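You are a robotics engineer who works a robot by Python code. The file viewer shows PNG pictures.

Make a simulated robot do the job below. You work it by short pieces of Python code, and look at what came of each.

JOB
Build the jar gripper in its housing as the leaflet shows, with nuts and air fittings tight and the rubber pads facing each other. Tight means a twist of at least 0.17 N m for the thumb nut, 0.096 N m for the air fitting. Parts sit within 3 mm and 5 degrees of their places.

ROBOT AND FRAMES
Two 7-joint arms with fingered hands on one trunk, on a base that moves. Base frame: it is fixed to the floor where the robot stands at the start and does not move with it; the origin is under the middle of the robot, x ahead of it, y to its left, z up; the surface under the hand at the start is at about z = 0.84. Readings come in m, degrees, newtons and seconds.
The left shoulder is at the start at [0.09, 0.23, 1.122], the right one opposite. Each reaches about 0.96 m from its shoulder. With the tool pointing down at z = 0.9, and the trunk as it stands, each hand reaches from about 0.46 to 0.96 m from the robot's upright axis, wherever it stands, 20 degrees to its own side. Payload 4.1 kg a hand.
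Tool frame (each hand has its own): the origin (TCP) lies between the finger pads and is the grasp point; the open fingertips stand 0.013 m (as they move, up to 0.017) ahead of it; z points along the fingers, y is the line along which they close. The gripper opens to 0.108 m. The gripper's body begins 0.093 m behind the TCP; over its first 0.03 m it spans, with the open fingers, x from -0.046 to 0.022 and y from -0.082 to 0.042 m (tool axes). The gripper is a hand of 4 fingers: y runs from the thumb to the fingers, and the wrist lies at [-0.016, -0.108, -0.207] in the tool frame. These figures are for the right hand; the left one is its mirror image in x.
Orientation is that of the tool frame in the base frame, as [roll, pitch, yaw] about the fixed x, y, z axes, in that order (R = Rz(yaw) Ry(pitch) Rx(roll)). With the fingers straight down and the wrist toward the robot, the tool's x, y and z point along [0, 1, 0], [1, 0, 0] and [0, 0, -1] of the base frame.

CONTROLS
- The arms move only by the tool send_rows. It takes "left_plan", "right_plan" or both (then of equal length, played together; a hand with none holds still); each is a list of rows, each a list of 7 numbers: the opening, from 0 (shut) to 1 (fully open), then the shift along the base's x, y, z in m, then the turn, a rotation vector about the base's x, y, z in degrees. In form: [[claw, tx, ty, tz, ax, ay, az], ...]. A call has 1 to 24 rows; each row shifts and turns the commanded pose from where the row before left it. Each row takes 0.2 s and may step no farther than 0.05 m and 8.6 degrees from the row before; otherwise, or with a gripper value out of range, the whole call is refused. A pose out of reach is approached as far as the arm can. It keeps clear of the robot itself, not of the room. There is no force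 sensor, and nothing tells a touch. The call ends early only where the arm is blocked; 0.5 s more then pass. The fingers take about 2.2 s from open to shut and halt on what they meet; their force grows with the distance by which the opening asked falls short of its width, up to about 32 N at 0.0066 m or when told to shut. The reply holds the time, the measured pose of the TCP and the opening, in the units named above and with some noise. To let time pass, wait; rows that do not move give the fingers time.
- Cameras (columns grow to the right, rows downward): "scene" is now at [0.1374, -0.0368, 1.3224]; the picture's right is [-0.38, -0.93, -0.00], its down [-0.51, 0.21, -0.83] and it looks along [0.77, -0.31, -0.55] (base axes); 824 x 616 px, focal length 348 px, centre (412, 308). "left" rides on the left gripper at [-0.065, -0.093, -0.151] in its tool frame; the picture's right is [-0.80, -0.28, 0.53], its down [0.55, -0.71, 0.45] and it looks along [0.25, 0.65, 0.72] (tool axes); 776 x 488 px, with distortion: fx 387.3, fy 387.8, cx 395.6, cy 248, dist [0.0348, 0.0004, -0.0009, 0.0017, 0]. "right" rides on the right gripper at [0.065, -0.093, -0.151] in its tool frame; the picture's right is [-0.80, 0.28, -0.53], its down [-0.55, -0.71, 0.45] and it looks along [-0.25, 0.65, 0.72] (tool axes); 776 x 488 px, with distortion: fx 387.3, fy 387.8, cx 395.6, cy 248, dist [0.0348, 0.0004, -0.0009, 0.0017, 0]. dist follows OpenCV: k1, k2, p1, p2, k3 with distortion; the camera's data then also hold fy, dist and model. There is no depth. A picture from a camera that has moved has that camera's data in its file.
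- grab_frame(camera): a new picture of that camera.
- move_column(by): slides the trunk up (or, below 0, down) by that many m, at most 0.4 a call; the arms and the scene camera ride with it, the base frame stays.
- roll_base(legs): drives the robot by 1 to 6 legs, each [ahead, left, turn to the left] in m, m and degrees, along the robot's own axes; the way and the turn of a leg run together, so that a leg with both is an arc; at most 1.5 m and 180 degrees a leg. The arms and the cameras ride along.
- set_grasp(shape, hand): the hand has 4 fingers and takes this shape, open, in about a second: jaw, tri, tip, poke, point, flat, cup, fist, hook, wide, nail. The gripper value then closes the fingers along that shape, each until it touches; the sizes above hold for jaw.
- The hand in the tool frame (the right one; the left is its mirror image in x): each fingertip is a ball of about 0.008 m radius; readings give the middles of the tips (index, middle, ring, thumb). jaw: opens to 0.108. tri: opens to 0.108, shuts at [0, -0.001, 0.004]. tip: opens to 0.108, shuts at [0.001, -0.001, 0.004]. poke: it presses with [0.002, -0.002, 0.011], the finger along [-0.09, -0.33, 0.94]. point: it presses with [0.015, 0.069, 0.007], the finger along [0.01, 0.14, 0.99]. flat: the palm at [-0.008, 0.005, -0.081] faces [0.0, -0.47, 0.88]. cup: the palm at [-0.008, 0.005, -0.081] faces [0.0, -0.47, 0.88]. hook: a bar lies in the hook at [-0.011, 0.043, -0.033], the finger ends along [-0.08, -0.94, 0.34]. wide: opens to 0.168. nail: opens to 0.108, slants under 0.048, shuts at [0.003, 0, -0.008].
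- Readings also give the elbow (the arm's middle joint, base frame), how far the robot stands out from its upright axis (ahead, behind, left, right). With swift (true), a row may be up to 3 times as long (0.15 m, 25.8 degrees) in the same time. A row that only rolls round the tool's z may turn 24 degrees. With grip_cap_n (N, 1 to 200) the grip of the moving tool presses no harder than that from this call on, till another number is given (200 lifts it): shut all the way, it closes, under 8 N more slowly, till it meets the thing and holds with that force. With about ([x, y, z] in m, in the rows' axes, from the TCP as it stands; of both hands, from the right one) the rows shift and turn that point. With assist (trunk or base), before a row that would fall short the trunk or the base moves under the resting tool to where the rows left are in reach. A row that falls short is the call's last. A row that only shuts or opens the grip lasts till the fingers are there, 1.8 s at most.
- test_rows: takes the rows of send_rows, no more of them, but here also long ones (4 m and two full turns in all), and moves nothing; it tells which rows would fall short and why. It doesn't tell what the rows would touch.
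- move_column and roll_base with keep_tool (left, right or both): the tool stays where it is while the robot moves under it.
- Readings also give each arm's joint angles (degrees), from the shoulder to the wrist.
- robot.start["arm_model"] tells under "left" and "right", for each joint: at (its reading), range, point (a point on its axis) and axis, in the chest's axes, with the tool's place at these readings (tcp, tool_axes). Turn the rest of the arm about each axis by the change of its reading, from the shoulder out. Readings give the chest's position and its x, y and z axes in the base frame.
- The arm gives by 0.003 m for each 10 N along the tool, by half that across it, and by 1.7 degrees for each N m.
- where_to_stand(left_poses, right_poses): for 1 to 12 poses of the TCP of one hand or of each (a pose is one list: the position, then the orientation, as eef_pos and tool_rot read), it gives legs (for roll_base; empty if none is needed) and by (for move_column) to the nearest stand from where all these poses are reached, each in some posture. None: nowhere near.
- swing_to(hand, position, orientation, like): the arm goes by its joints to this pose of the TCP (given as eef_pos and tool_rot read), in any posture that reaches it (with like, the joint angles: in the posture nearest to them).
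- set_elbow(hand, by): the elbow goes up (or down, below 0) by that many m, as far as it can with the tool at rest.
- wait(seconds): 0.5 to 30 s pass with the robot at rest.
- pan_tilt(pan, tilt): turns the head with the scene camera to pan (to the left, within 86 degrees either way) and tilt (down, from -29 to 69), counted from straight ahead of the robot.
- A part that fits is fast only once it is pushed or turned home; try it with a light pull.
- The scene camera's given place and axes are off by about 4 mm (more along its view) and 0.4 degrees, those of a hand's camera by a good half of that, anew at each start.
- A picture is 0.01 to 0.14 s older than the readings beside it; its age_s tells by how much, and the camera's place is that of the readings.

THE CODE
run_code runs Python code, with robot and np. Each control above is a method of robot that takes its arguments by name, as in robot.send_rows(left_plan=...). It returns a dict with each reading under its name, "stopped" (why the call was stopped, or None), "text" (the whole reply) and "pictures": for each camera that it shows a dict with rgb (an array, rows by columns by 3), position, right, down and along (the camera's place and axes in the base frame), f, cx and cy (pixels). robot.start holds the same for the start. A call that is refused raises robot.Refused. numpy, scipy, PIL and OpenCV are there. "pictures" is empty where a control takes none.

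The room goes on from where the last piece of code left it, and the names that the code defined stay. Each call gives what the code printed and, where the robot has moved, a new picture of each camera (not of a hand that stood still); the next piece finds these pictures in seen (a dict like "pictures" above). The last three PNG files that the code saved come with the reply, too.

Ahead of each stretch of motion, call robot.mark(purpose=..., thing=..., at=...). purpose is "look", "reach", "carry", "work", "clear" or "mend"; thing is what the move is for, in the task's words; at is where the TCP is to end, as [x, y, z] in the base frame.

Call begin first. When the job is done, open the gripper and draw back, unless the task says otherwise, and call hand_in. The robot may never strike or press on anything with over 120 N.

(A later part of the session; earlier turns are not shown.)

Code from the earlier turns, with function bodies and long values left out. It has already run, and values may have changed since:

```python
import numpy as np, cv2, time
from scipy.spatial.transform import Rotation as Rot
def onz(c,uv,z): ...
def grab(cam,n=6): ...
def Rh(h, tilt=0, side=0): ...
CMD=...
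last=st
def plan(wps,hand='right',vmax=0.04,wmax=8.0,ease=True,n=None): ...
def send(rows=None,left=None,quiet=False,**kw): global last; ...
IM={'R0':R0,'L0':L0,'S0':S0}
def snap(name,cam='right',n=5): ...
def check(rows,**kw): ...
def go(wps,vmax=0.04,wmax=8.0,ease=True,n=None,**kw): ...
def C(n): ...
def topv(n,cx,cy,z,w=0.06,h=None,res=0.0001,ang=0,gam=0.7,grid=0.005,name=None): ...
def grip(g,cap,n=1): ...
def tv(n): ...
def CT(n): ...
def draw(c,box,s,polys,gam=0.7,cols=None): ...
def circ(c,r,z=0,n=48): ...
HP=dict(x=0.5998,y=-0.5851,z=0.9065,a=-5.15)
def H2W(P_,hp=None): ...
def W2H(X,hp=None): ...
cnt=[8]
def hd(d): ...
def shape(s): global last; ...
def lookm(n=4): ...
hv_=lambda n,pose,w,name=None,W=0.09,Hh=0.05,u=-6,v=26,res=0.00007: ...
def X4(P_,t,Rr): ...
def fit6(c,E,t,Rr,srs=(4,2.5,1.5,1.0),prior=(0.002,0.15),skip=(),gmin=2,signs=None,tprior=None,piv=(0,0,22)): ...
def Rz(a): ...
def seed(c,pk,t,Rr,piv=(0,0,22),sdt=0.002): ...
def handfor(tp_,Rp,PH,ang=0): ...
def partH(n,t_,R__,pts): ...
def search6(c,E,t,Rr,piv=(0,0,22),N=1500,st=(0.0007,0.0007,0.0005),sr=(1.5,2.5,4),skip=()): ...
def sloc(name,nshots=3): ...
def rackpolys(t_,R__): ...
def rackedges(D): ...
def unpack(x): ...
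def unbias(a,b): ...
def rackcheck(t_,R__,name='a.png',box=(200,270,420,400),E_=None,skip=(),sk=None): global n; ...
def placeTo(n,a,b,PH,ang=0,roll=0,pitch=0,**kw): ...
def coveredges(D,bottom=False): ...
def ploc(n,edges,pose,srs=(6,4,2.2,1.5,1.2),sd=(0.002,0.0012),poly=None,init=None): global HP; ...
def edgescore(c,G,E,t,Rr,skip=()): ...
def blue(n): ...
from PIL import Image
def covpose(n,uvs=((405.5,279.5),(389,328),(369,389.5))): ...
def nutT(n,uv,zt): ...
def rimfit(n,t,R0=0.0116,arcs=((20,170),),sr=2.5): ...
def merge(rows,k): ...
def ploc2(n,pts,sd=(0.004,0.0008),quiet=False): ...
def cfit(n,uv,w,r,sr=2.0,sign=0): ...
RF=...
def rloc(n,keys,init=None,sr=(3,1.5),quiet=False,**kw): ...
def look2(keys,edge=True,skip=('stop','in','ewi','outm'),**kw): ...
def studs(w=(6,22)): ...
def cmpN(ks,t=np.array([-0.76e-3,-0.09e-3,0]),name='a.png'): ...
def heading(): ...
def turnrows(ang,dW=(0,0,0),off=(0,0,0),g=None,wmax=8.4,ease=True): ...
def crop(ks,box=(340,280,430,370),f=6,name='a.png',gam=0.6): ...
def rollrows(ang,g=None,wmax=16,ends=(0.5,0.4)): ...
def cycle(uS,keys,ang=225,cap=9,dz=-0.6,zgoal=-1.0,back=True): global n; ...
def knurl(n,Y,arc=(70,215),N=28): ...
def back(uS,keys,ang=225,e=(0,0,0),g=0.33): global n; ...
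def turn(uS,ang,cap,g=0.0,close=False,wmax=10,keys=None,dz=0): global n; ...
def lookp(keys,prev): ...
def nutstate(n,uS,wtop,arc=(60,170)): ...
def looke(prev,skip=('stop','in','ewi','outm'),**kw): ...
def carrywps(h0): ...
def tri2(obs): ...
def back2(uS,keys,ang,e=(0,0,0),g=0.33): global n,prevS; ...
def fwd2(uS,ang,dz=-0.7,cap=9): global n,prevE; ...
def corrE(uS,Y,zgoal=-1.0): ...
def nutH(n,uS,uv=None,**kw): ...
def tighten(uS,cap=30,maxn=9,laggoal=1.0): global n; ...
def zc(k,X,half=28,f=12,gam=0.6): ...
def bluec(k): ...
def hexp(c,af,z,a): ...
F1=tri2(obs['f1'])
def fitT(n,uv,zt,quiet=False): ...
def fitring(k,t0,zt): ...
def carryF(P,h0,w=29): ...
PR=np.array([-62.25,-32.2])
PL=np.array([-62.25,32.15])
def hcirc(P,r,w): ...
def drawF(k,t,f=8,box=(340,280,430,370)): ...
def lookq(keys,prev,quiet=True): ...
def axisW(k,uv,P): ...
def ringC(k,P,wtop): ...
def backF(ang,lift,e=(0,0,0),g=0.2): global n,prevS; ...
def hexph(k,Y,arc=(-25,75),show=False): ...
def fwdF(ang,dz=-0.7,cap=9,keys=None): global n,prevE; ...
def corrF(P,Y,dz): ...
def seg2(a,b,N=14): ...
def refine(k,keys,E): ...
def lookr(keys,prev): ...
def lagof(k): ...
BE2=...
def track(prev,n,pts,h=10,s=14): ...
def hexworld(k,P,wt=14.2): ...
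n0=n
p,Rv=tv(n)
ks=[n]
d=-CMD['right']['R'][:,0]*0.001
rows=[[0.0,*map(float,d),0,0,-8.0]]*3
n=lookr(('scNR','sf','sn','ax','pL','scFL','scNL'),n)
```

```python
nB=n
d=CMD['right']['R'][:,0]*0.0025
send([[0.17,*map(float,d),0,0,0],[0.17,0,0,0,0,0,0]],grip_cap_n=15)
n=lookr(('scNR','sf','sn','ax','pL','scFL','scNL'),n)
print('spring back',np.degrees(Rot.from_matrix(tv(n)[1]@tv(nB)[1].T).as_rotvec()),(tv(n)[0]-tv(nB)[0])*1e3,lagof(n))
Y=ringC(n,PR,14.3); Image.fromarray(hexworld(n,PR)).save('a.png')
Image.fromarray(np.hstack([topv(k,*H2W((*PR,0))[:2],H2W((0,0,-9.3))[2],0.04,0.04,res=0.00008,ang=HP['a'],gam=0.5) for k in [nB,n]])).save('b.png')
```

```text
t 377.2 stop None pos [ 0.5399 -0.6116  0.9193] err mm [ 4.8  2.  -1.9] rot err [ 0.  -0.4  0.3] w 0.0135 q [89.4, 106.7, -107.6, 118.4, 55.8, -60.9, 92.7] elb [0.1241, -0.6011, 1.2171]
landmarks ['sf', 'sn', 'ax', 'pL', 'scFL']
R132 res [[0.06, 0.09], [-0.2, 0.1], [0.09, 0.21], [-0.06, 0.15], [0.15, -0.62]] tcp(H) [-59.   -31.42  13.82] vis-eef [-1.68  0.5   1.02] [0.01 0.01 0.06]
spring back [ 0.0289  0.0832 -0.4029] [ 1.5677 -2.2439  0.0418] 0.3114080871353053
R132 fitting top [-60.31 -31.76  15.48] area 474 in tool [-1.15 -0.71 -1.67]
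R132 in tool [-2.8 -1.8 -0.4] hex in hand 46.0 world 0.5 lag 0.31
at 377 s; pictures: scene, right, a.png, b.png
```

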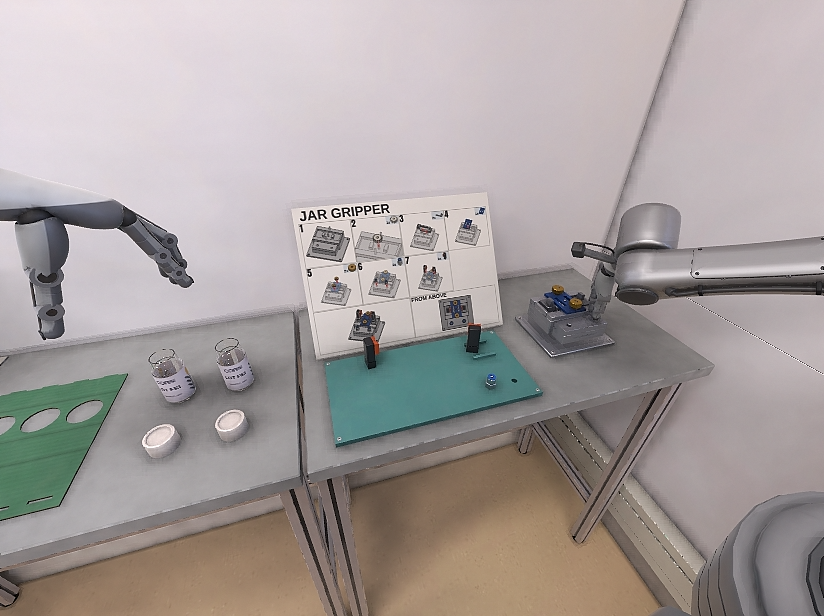

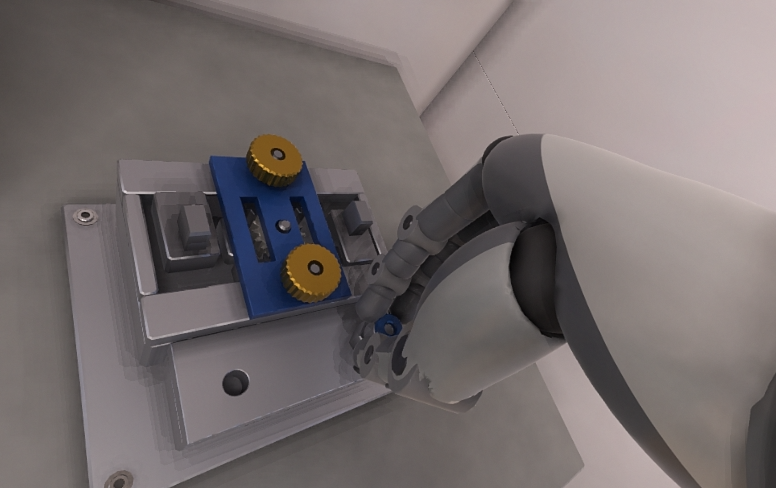

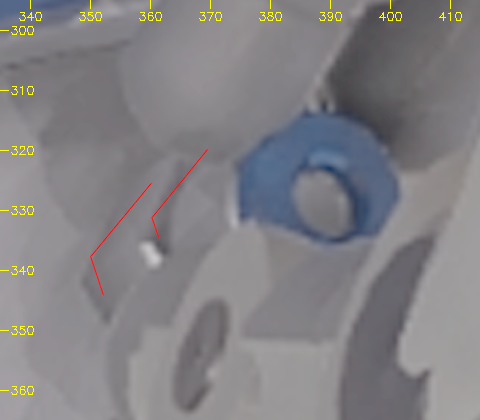

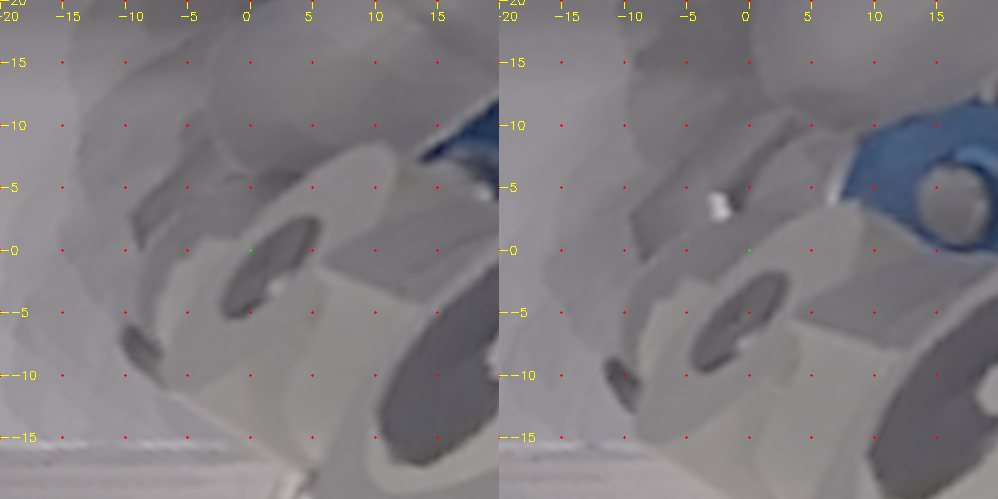

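```python
robot.mark(purpose='clear',thing='air fitting',at=[0.53,-0.60,0.955])
p=tv(n)[0]; CMD['right']['p']=p
send([[0.24,0,0,0,0,0,0]],quiet=True); print(last['right_fingertips'])
hF=25
wps=[(p+[-0.002,0,0.024],None,0.26),((0.525,-0.58,0.962),Rh(-35),0.28),((0.497,-0.39,0.945),Rh(hF-8),0.3),((F1[0],F1[1]-0.002,0.915),Rh(hF),0.3),((F1[0]-0.001,F1[1],0.898),Rh(hF),0.3)]
rows=plan(wps,vmax=0.03,wmax=8.4); print(len(rows))
robot.mark(purpose='reach',thing='air fitting',at=[float(F1[0]),float(F1[1]),0.8745])
if check(rows): send(rows)
n=lookm(); print(last['right_fingertips'])
Image.fromarray(draw(C(n),(300,270,430,400),7,[circ(F1,0.007,F1[2],48),circ(F1,0.003,F1[2],48),circ(F1,0.0092,F1[2]-0.0235,48)])).save('a.png')
s=grab('scene',8); Image.fromarray(cv2.resize(s['rgb'][275:360,520:630],None,fx=10,fy=10,interpolation=cv2.INTER_CUBIC)).save('b.png')
```

```text
[[0.0087, 0.0199, 0.0035], [-0.0093, 0.0209, 0.003], [-0.0274, -0.0082, -0.06], [-0.0009, -0.0217, 0.0027]]
13
t 380.9 stop None pos [ 0.4883 -0.3387  0.897 ] err mm [-2.  -3.6 -1. ] rot err [0.1 0.  0.1] w 0.0321 q [89.8, 104.4, -108.3, 143.0, 54.6, -35.2, 49.6] elb [0.1408, -0.601, 1.2168]
R133 n 9 [] rms 0.15 tcp raw [ 0.4877 -0.3393  0.8971] vis-raw mm [1.11 1.38 0.45] rot [-0.   -0.01 -0.08]
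tcp [ 0.4888 -0.3379  0.8976] vis-eef [0.5  0.81 0.55]
[[0.0098, 0.0236, 0.0048], [-0.009, 0.0232, 0.0043], [-0.0274, -0.0082, -0.06], [-0.0005, -0.0238, 0.0029]]
at 381 s; pictures: scene, right, a.png, b.png
```

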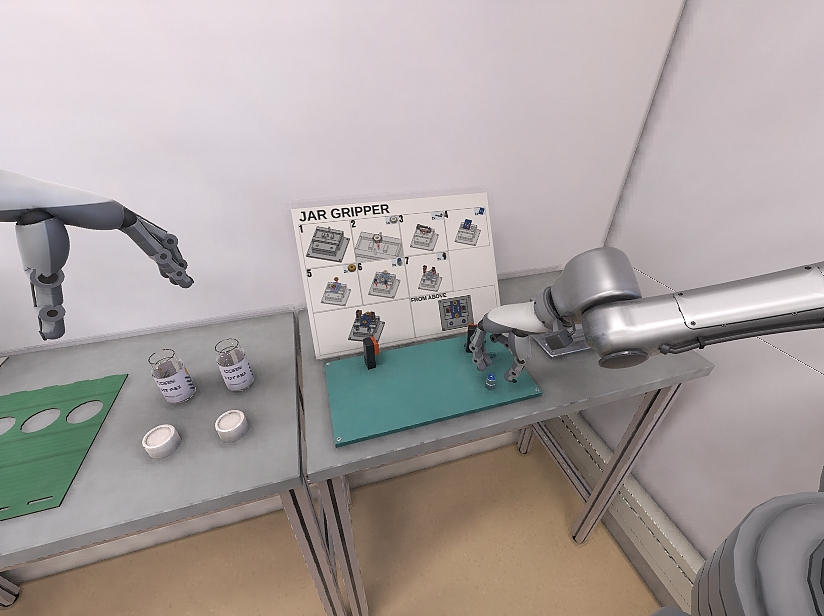

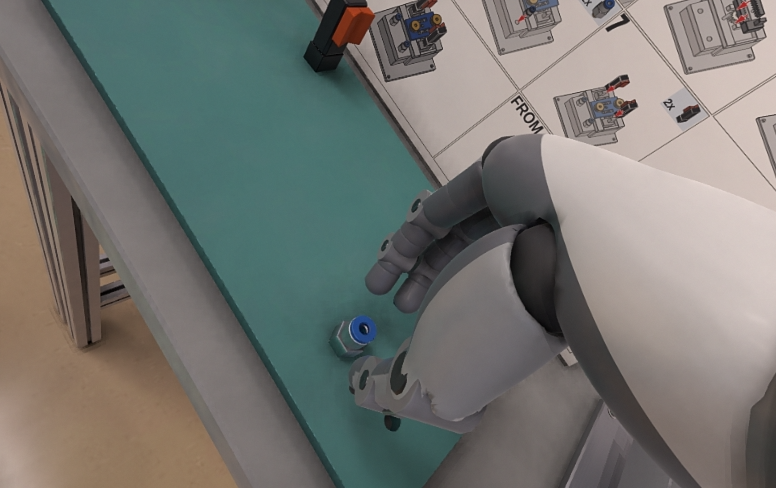

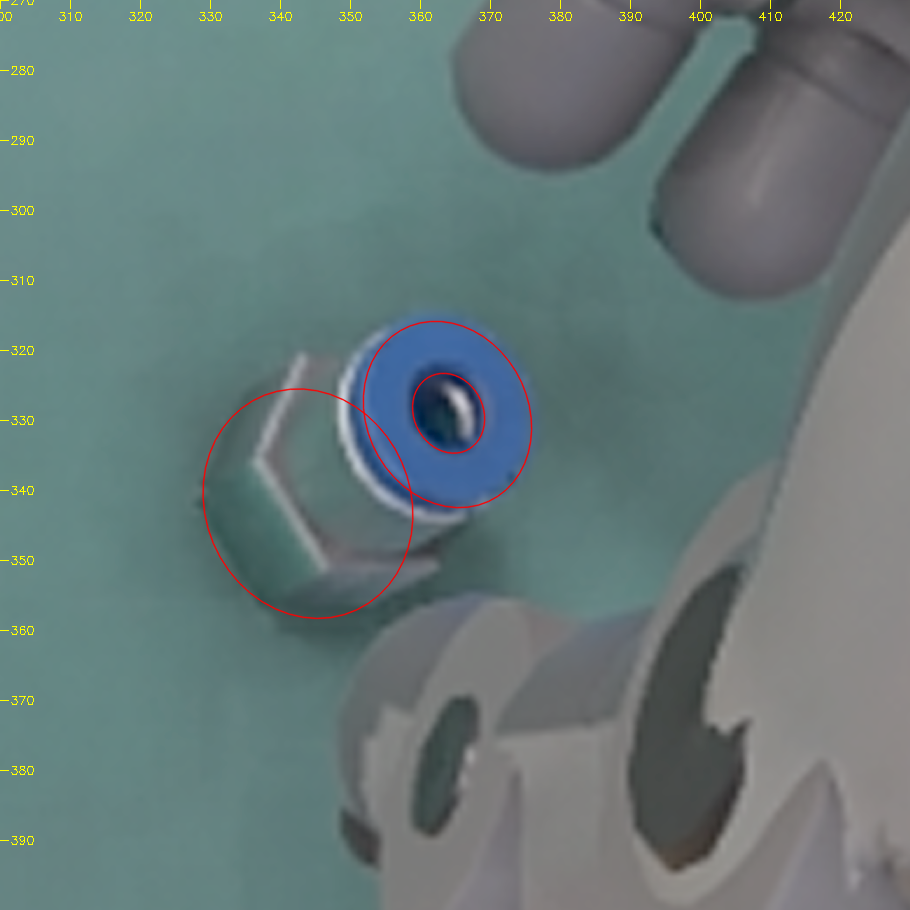

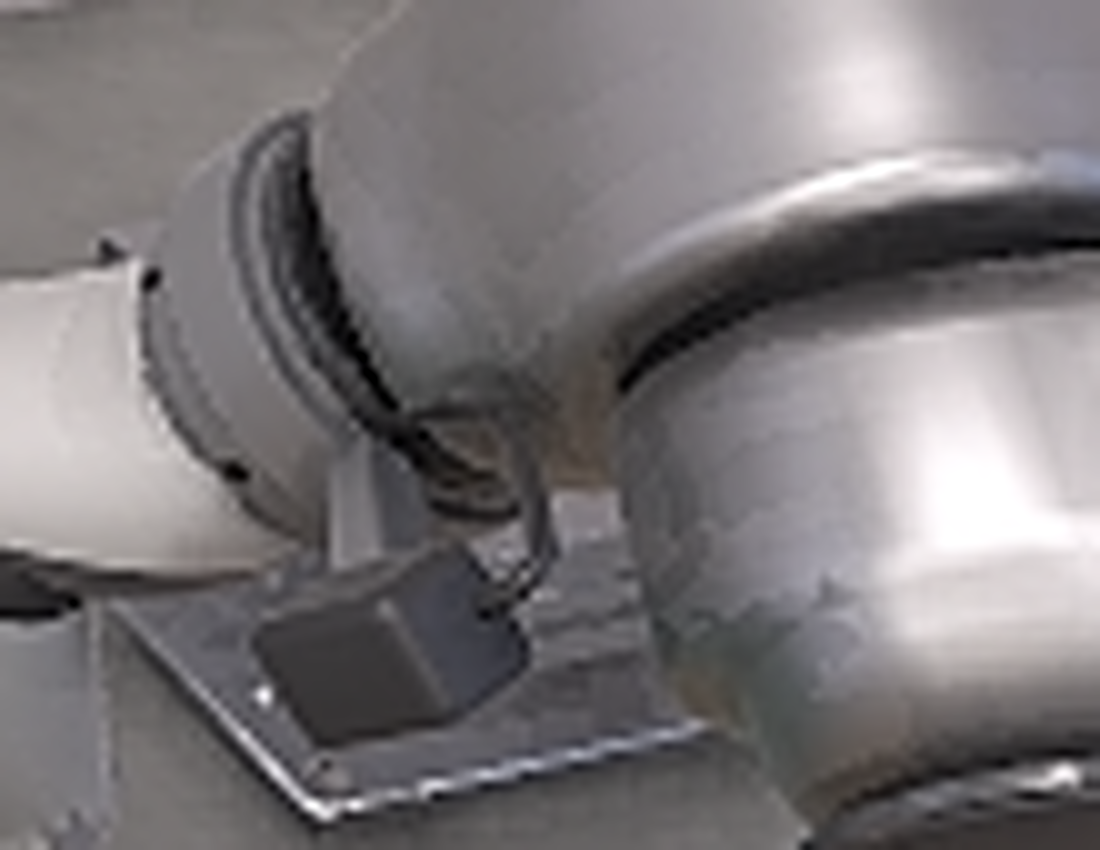

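```python
t=onz(C(n),(363.9,328.3),F1[2]); print(t)
CMD['right']['p']=tv(n)[0]
Tg=t-Rh(hF)@np.array([0,0.0008,0]); Tg[:2]-=0.15*(Tg[:2]-CMD['right']['p'][:2])
go([((Tg[0],Tg[1],0.887),None,0.26),((Tg[0],Tg[1],0.8746),None,0.22)],vmax=0.008)
n=lookm(); nO=n
zt=tv(n)[0][2]-F1[2]; tF=(t-tv(n)[0])@tv(n)[1]; print(tF*1e3)
grip(0.02,9)
n=lookm(); nF0=n
Image.fromarray(np.hstack([drawF(k,tF,8,(335,290,415,360)) for k in (nO,n)])).save('a.png')
```

```text
[ 0.4914 -0.3348  0.8759]
t 382.4 stop None pos [ 0.4896 -0.3356  0.8755] err mm [-0.8 -0.   0.9] rot err [ 0.2  0.1 -0. ] w 0.023 q [85.8, 102.3, -109.0, 141.8, 47.3, -33.2, 54.4] elb [0.152, -0.6006, 1.2115]
R134 n 6 [] rms 0.17 tcp raw [ 0.4914 -0.3367  0.8761] vis-raw mm [-0.03  1.06 -0.5 ] rot [ 0.02 -0.02  0.02]
tcp [ 0.4914 -0.3357  0.8756] vis-eef [ 1.79 -0.09  0.12]
[ 0.7466  0.3958 -0.2565]
t 383.9 stop None pos [ 0.4896 -0.3359  0.8753] err mm [-0.8 -0.3  0.7] rot err [ 0.1  0.  -0. ] w 0.0076 q [85.7, 102.3, -109.0, 141.8, 47.2, -33.2, 54.4] elb [0.152, -0.6006, 1.2115]
[[0.0097, 0.0115, 0.0044], [-0.0104, 0.011, 0.0042], [-0.0271, -0.0081, -0.0652], [0.0012, -0.0112, 0.0034]]
R135 n 6 [] rms 0.17 tcp raw [ 0.4915 -0.337   0.8759] vis-raw mm [-0.11  1.01 -0.33] rot [ 0.02 -0.02  0.01]
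tcp [ 0.4914 -0.336   0.8755] vis-eef [ 1.76 -0.06  0.22]
at 384 s; pictures: scene, right, a.png
```

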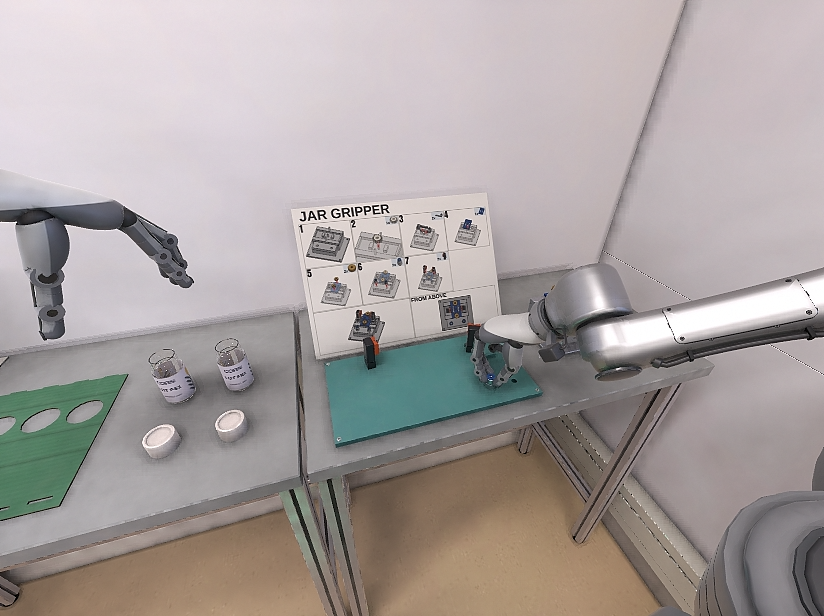

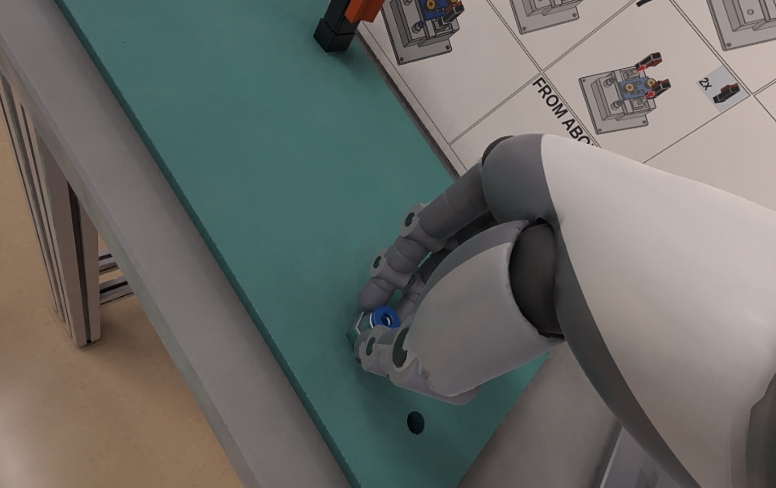

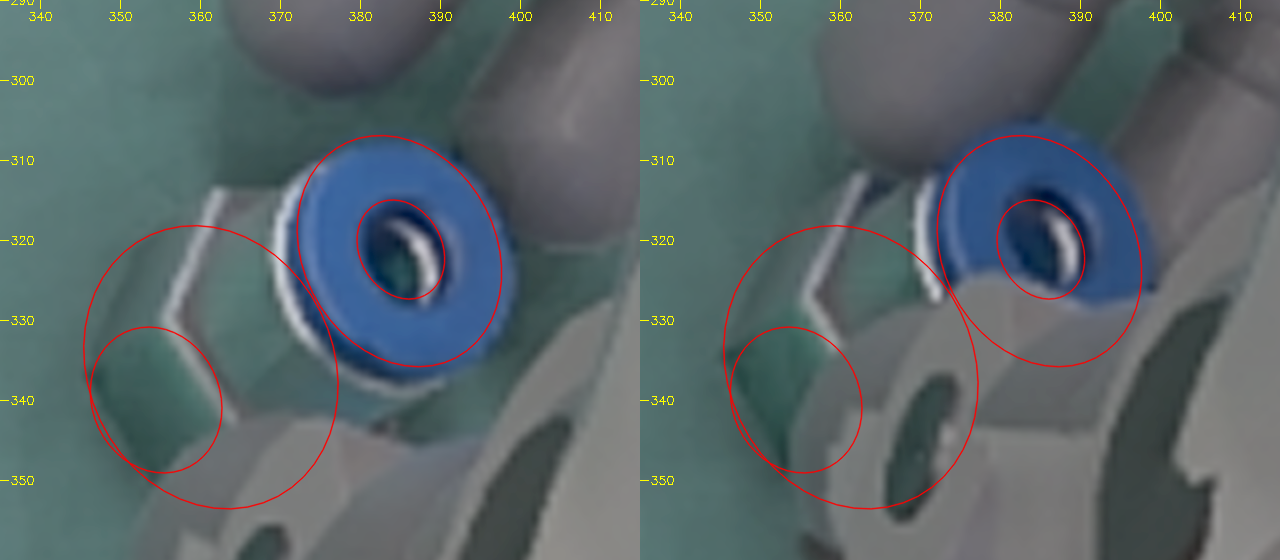

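```python
zt=-0.0004; tF=onz(CT(n),(385.8,319.8),zt); print(tF*1e3)
CMD['right']['p']=tv(n)[0]; p=CMD['right']['p']; h0=120
Tn=H2W((PL[0],PL[1],36))-Rh(h0)@tF
wps=[(p+[0,0,0.012],None,None),(p+[0.002,-0.008,0.04],Rh(hF+4),None),(Tn+[-0.015,0.06,0.025],Rh(h0-28),None),(Tn+[0,0.003,0.012],Rh(h0),None),(Tn,Rh(h0),None)]
rows=[[0.02,0,0,0.004,0,0,0],[0.02,0,0,0.008,0,0,0]]; CMD['right']['p']=p+[0,0,0.012]; rows+=plan(wps[1:],vmax=0.03,wmax=8.4); CMD['right']['p']=p
for he in (-165,-175): print(he,robot.test_rows(right_plan=merge(rows,2)+[[0.1,0,0,-0.02,0,0,0]]+[[0.1,0,0,0,0,0,(he-h0)/10]]*10)['text'].split('\n')[0][:200])
robot.mark(purpose='carry',thing='air fitting',at=[float(x) for x in H2W((PL[0],PL[1],18))])
if check(rows): send(rows)
cnt[0]+=1; n='R%d'%cnt[0]; snap(n,n=6)
Image.fromarray((255*(cv2.resize(IM[n]['rgb'][250:488,200:480],None,fx=4,fy=4,interpolation=cv2.INTER_CUBIC)/255.)**0.7).astype(np.uint8)).save('a.png')
crop((nF0,n),(325,290,415,370),8,name='b.png',gam=0.5)
```

```text
[ 0.6836  1.1075 -0.4   ]
-165 every row is in reach
-175 right hand would fall short: row 19 (row 19: joint 3, 7 at its end (1 is at the shoulder); short by 0.002 m and 11.0 degrees; another posture of the arm reaches the last pose; with assist the robot lo
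t 387.6 stop None pos [ 0.5418 -0.552   0.9399] err mm [-0.  -3.9 -2.2] rot err [ 0.   0.1 -0. ] w 0.0075 q [90.0, 82.6, -96.3, 67.8, 142.1, -101.9, -117.9] elb [0.2762, -0.5543, 1.2124]
at 388 s; pictures: scene, right, a.png, b.png
```

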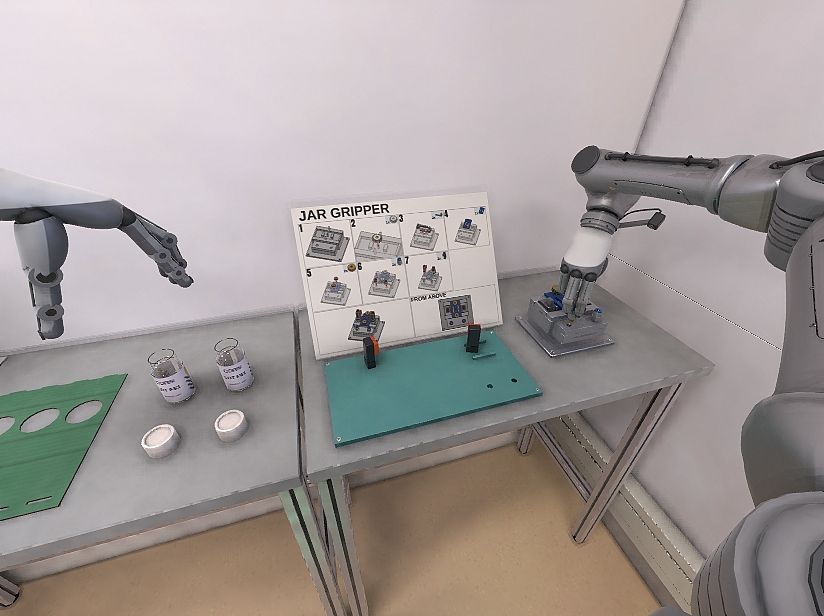

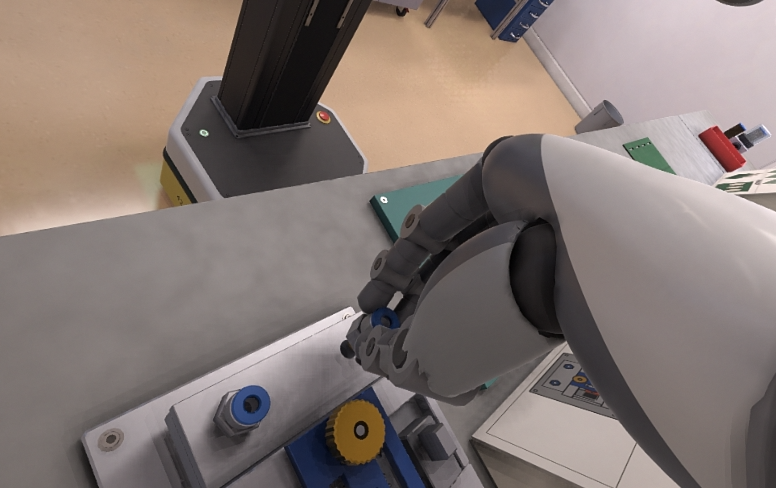

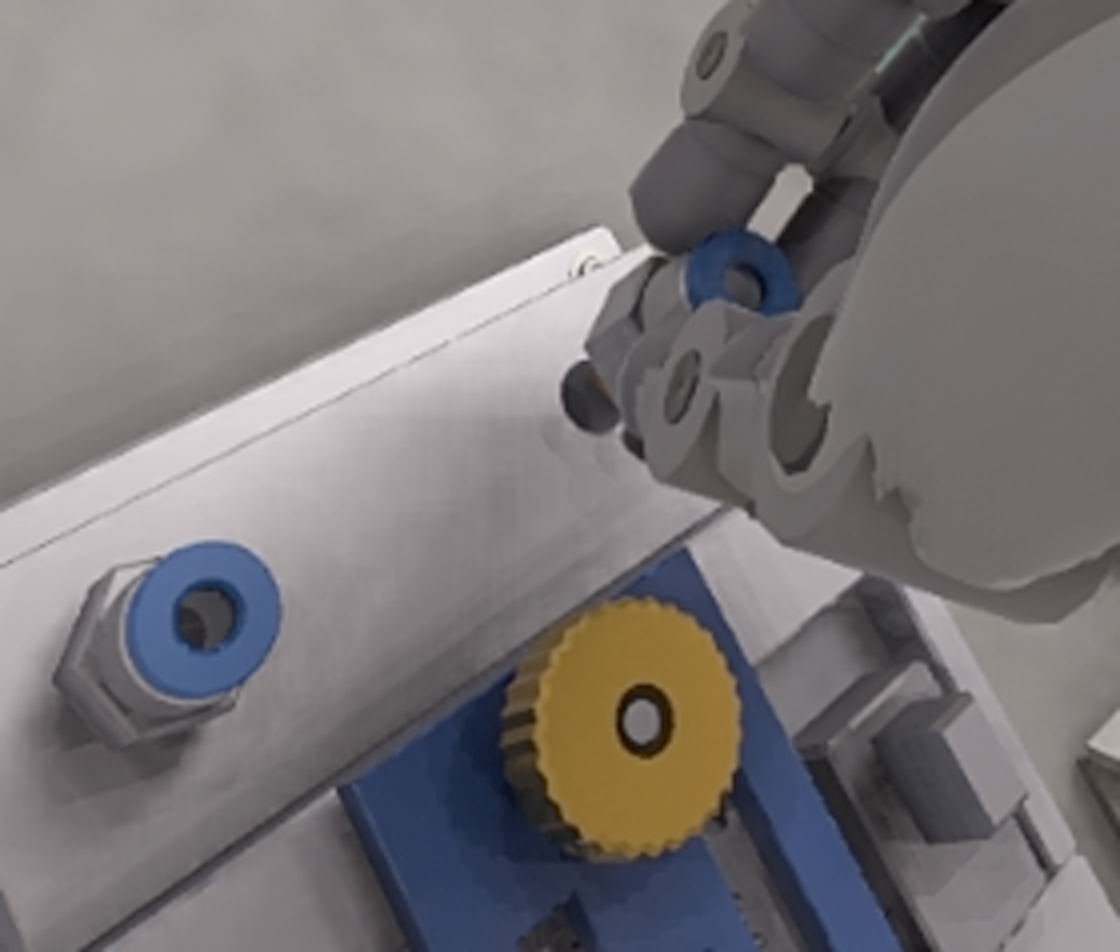

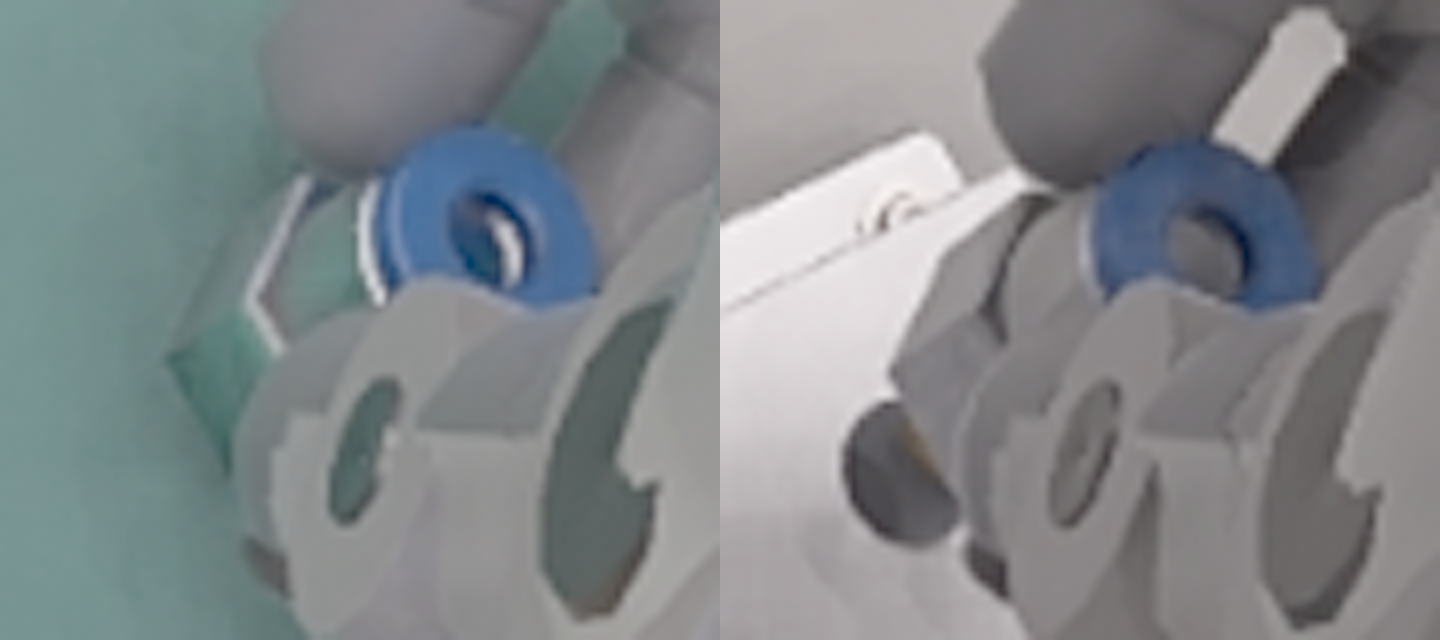

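```python
RF['fR']=((-62.25,-32.2,14.3),3.0)
for k,q in (('sn',(360.3,429.7)),('scNR',(111.3,438)),('fR',(252,404))):
    ploc2(n,[(RF['sn'][0],(360.3,429.7)),(RF['scNR'][0],(111.3,438)),(RF['fR'][0],(252,404))],quiet=True); print(k,cfit(n,q,RF[k][0][2],RF[k][1],sr=1.3))
KL=('sn','scNR','fR')
rloc(n,KL,init={'sn':(360.3,429.7),'scNR':(111.3,438),'fR':(252,404)},sr=(1.3,1.0))
tF=onz(CT(n),(385.5,321.6),zt); tS=tF+[0,0,0.0325]; p,Rv=tv(n); print(tF*1e3,W2H(p),W2H(p+Rv@tS))
o=draw(C(n),(325,295,415,370),12,[hcirc(PL,5.15,-10.25),H2W(BE2['bN']),H2W(BE2['bL'])]+[p+circ(tF,r,tF[2]+d,48)@Rv.T for r,d in ((0.007,0),(0.003,0))]+[p+circ(tS,0.00485,tS[2],48)@Rv.T]); Image.fromarray((255*(o/255.)**0.7).astype(np.uint8)).save('a.png')
```

```text
sn (array([360.0085, 429.8527]), array([-30.082 ,  -0.1337,  22.    ]), np.float64(2.049656873300906))
scNR (array([110.6707, 438.6491]), array([-81.2398, -71.7783, -55.3   ]), np.float64(1.8103856744224303))
fR (array([251.8141, 403.3974]), array([-62.3049, -32.186 ,  14.3   ]), np.float64(3.52309512608805))
drop fR 3.52309512608805
drop fR 3.5141586631519273
R136 res [[0.0, 0.06], [-0.01, -0.08]] tcp(H) [-63.54  29.71  34.61] vis-eef [-2.62  2.19  1.21] [0.   0.   0.01]
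[ 0.5196  0.1866 -0.4   ] [-63.5407  29.7058  34.6135] [-64.1606  29.5989   2.5149]
at 388 s; pictures: a.png
```

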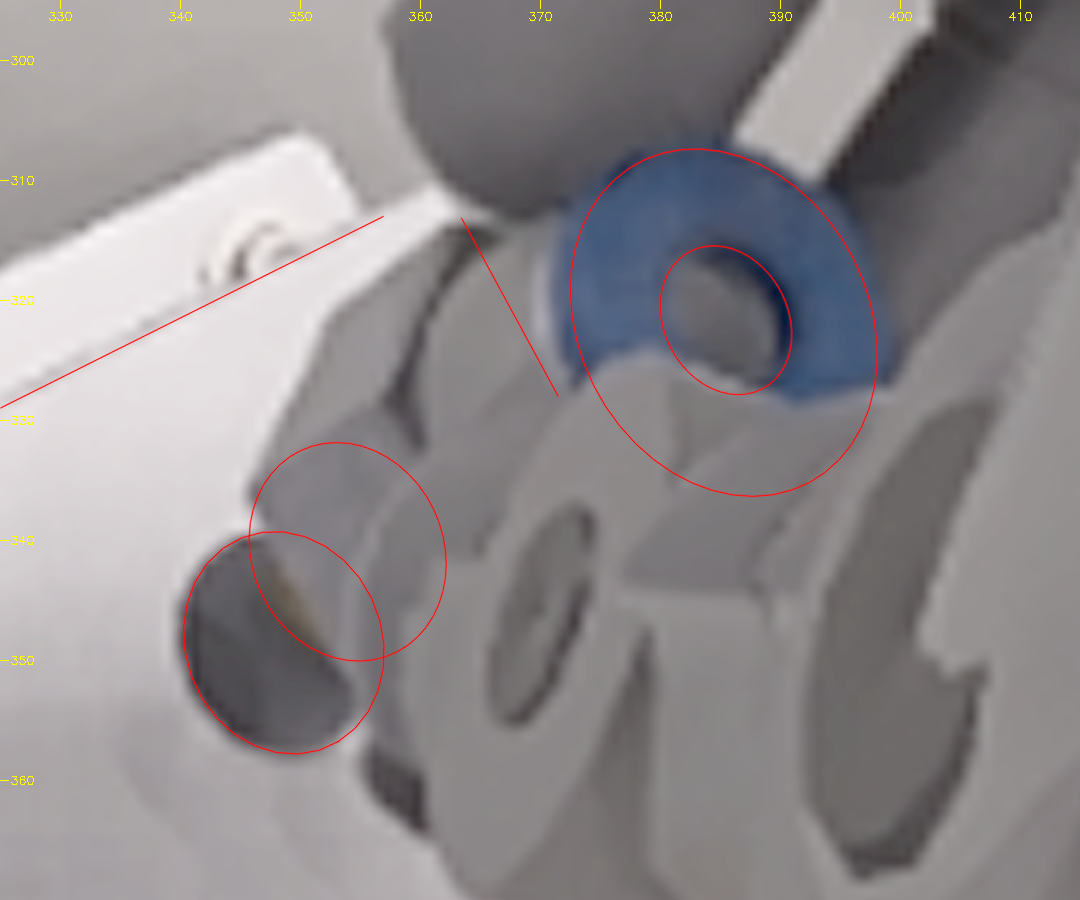

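```python
RF['fR']=((-62.25,-32.2,14.3),3.5)
X=W2H(p+Rv@tS); CMD['right']['p']=p; e=(PL-X[:2])*0.85
send([[0.02,*map(float,hd((e[0]*0.65,e[1]*0.65,-4))),0,0,0],[0.02,*map(float,hd((e[0]*0.35,e[1]*0.35,-3.5))),0,0,0],[0.02,0,0,-0.002,0,0,0]])
n=lookq(KL,n,False); p,Rv=tv(n); print(W2H(p),W2H(p+Rv@tS))
def showF(n,P):
    p,Rv=tv(n); o=draw(C(n),(325,295,415,370),10,[hcirc(P,5.15,-10.25)]+[p+circ(tF,r,tF[2]+d,48)@Rv.T for r,d in ((0.007,0),(0.003,0))]+[p+circ(tS,0.00485,tS[2],48)@Rv.T]); Image.fromarray((255*(o/255.)**0.7).astype(np.uint8)).save('a.png')
showF(n,PL)
```

```text
t 388.7 stop None pos [ 0.544  -0.5478  0.9314] err mm [ 3.  -0.  -0.2] rot err [-0.1  0.2 -0.1] w 0.0084 q [89.0, 82.1, -96.2, 68.2, 141.9, -100.7, -117.9] elb [0.2842, -0.5516, 1.2071]
R137 res [[0.17, 0.09], [0.11, -0.19], [-0.26, 0.08]] tcp(H) [-61.47  33.61  24.85] vis-eef [-2.4   1.69 -0.05] [0.01 0.02 0.01]
[-61.4653  33.6061  24.8488] [-62.1027  33.4241  -7.2491]
at 389 s; pictures: scene, right, a.png
```

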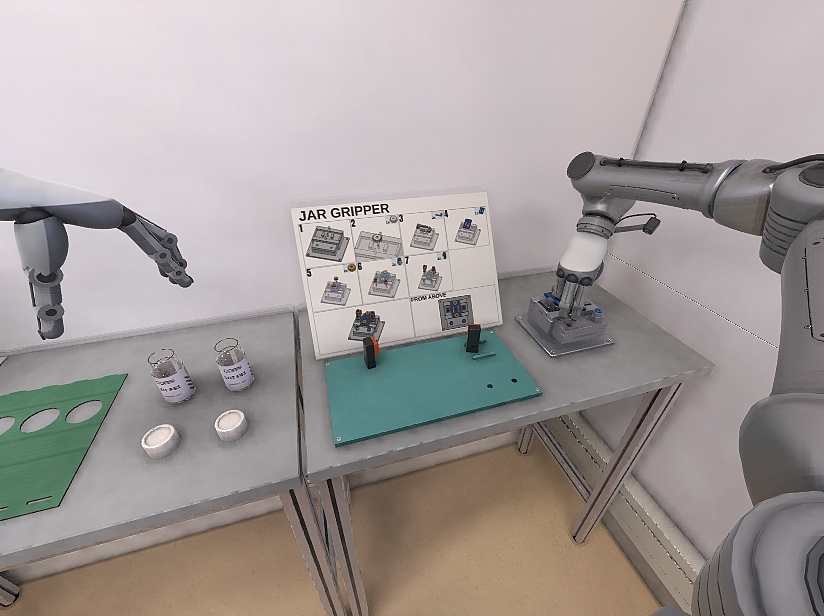

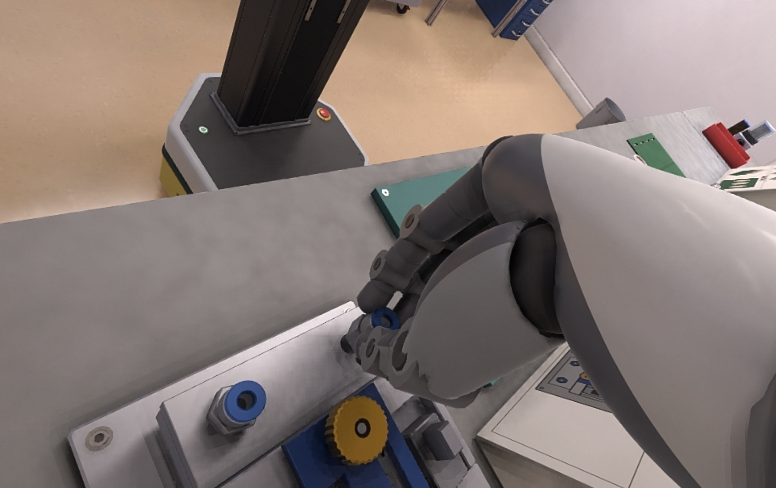

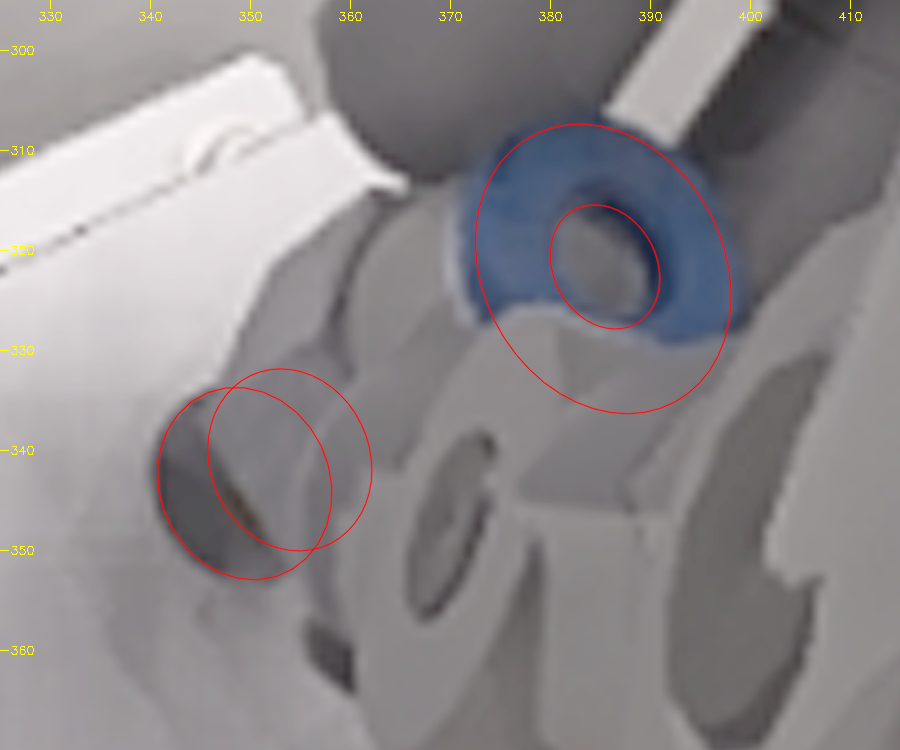

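```python
CMD['right']['p']=p
send([[0.02,*map(float,hd((0,-0.95,-0.8))),0,0,0],[0.02,0,0,-0.0018,0,0,0],[0.02,0,0,-0.002,0,0,0]])
n=lookq(KL,n,False); p,Rv=tv(n); print(W2H(p),W2H(p+Rv@tS),last['right_fingertips']); showF(n,PL)
```

```text
t 389.8 stop None pos [ 0.5435 -0.549   0.9286] err mm [ 2.  -1.9  1.9] rot err [-0.2  0.1 -0.1] w 0.0084 q [88.6, 82.0, -96.1, 68.0, 141.8, -100.5, -118.2] elb [0.2817, -0.5568, 1.2046]
R138 res [[0.21, 0.02], [0.14, -0.14], [-0.31, 0.1]] tcp(H) [-61.76  32.33  22.34] vis-eef [-2.31  1.64  0.24] [0.01 0.02 0.  ]
[-61.7631  32.3292  22.3426] [-62.3884  32.1612  -9.7557] [[0.0088, 0.012, 0.0034], [-0.0097, 0.0105, 0.0035], [-0.027, -0.0042, -0.0711], [0.0012, -0.0112, 0.0034]]
at 390 s; pictures: scene, a.png
```

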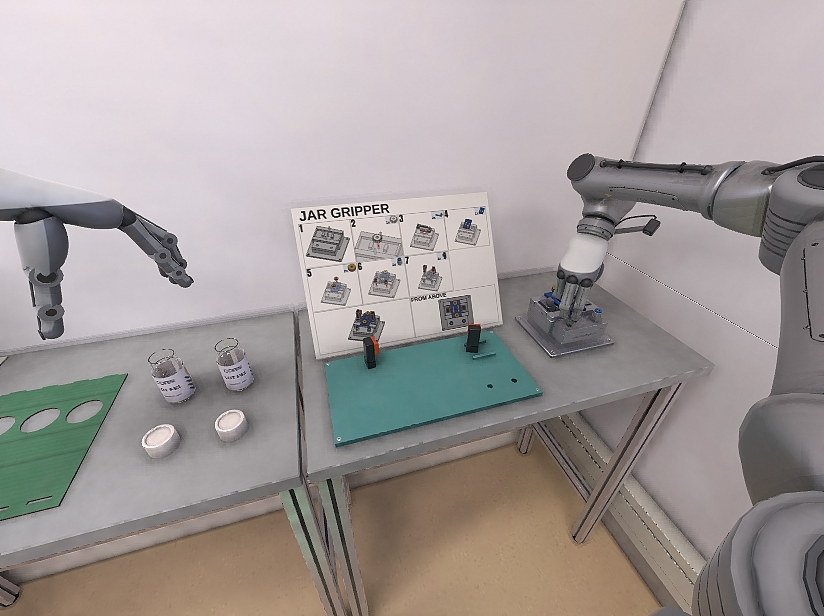

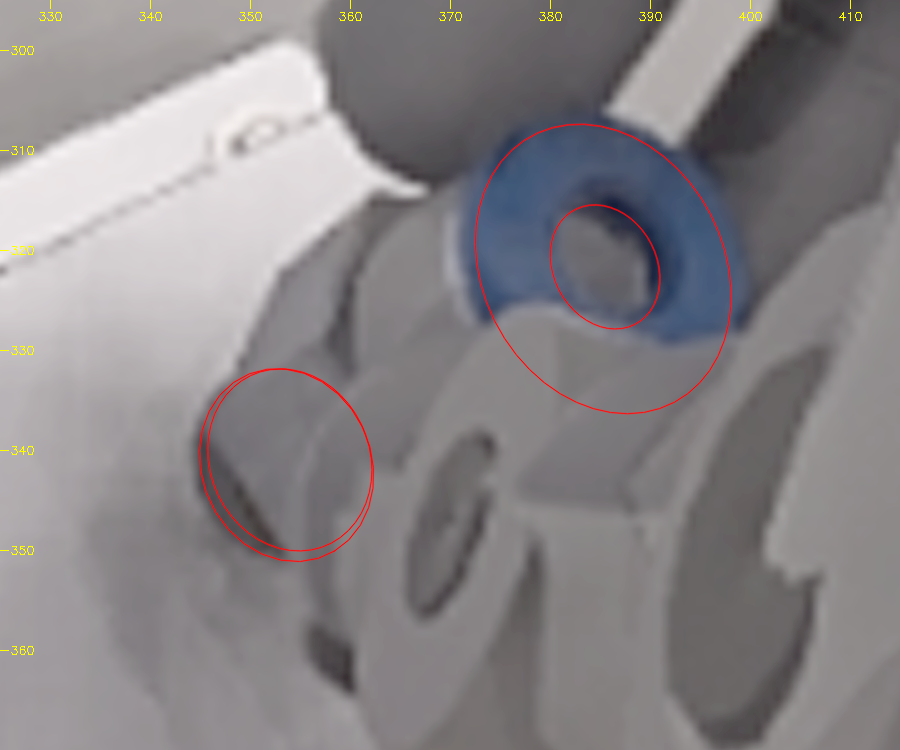

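```python
CMD['right']['p']=p
send([[0.02,0,0,-0.0017,0,0,0],[0.02,0,0,-0.0018,0,0,0]])
n=lookq(KL,n,False); p,Rv=tv(n); print(W2H(p),W2H(p+Rv@tS),last['right_fingertips']); showF(n,PL)
```

```text
t 390.7 stop None pos [ 0.5434 -0.5491  0.9238] err mm [ 2.2 -1.7 -1.5] rot err [-0.2  0.1 -0.1] w 0.009 q [88.2, 81.9, -96.0, 68.1, 141.7, -100.2, -118.3] elb [0.2837, -0.5528, 1.2048]
R139 res [[0.2, 0.23], [0.12, -0.35], [-0.29, 0.08]] tcp(H) [-62.31  32.58  19.  ] vis-eef [-2.74  2.04  1.7 ] [0.01 0.03 0.03]
[-62.3116  32.5791  18.9979] [-62.901   32.3382 -13.1005] [[0.0091, 0.0095, 0.0037], [-0.0097, 0.0105, 0.0035], [-0.027, -0.0042, -0.0711], [-0.0007, -0.0114, 0.0031]]
at 391 s; pictures: scene, right, a.png
```

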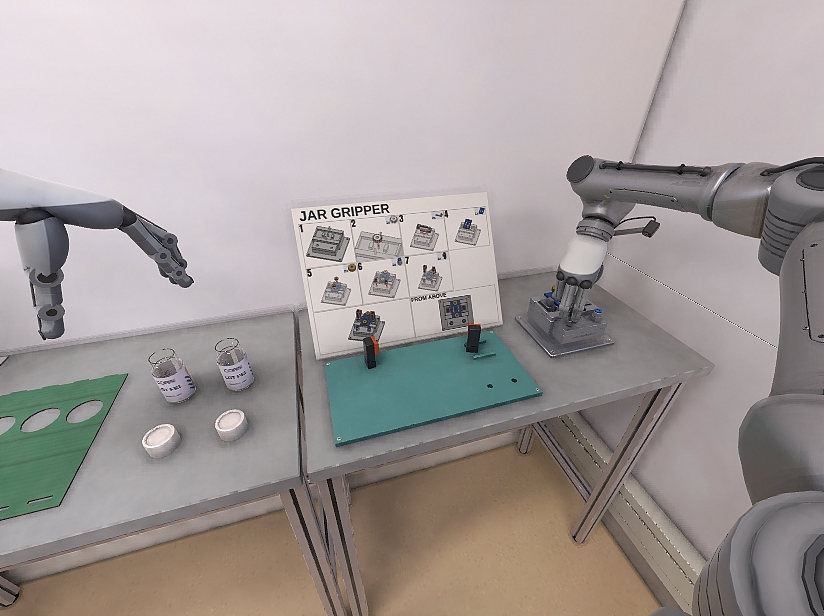

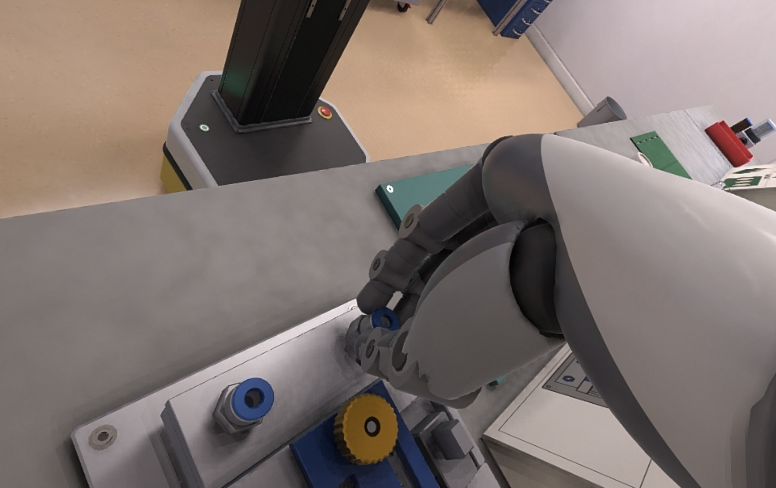

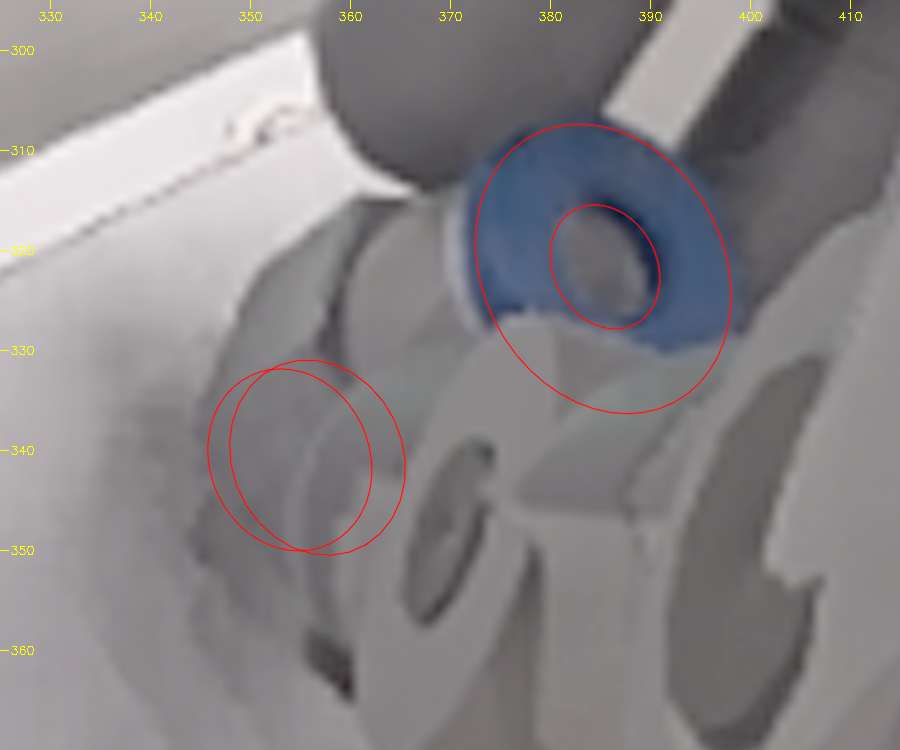

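```python
CMD['right']['p']=p; prevS=n; nS0=n
robot.mark(purpose='work',thing='air fitting',at=[float(x) for x in H2W((PL[0],PL[1],13))])
rows=[[0.02,*map(float,hd((0.2,-0.2,-1.2))),0,0,0],[0.02,0,0,-0.0012,0,0,-4.0],[0.02,0,0,0,0,0,-8.0]]+rollrows(-268,g=0.02,wmax=14.5,ends=(0.8,0.4))
print(len(rows))
if check(rows): send(rows)
cnt[0]+=1; n='R%d'%cnt[0]; snap(n,n=6); print(last['right_fingertips']); crop((nS0,n),(335,295,415,365),8,gam=0.5)
```

```text
23
t 396.1 stop None pos [ 0.5451 -0.549   0.9211] err mm [ 4.3 -1.7 -2. ] rot err [-0.3  0.1 -0. ] w 0.0099 q [117.0, 65.7, -144.9, 85.2, 127.5, -91.3, 172.7] elb [0.3387, -0.466, 1.2994]
[[0.0092, 0.0092, 0.0033], [-0.0089, 0.0132, 0.0032], [-0.027, -0.0042, -0.0711], [0.0005, -0.0127, 0.0019]]
at 396 s; pictures: scene, right, a.png
```

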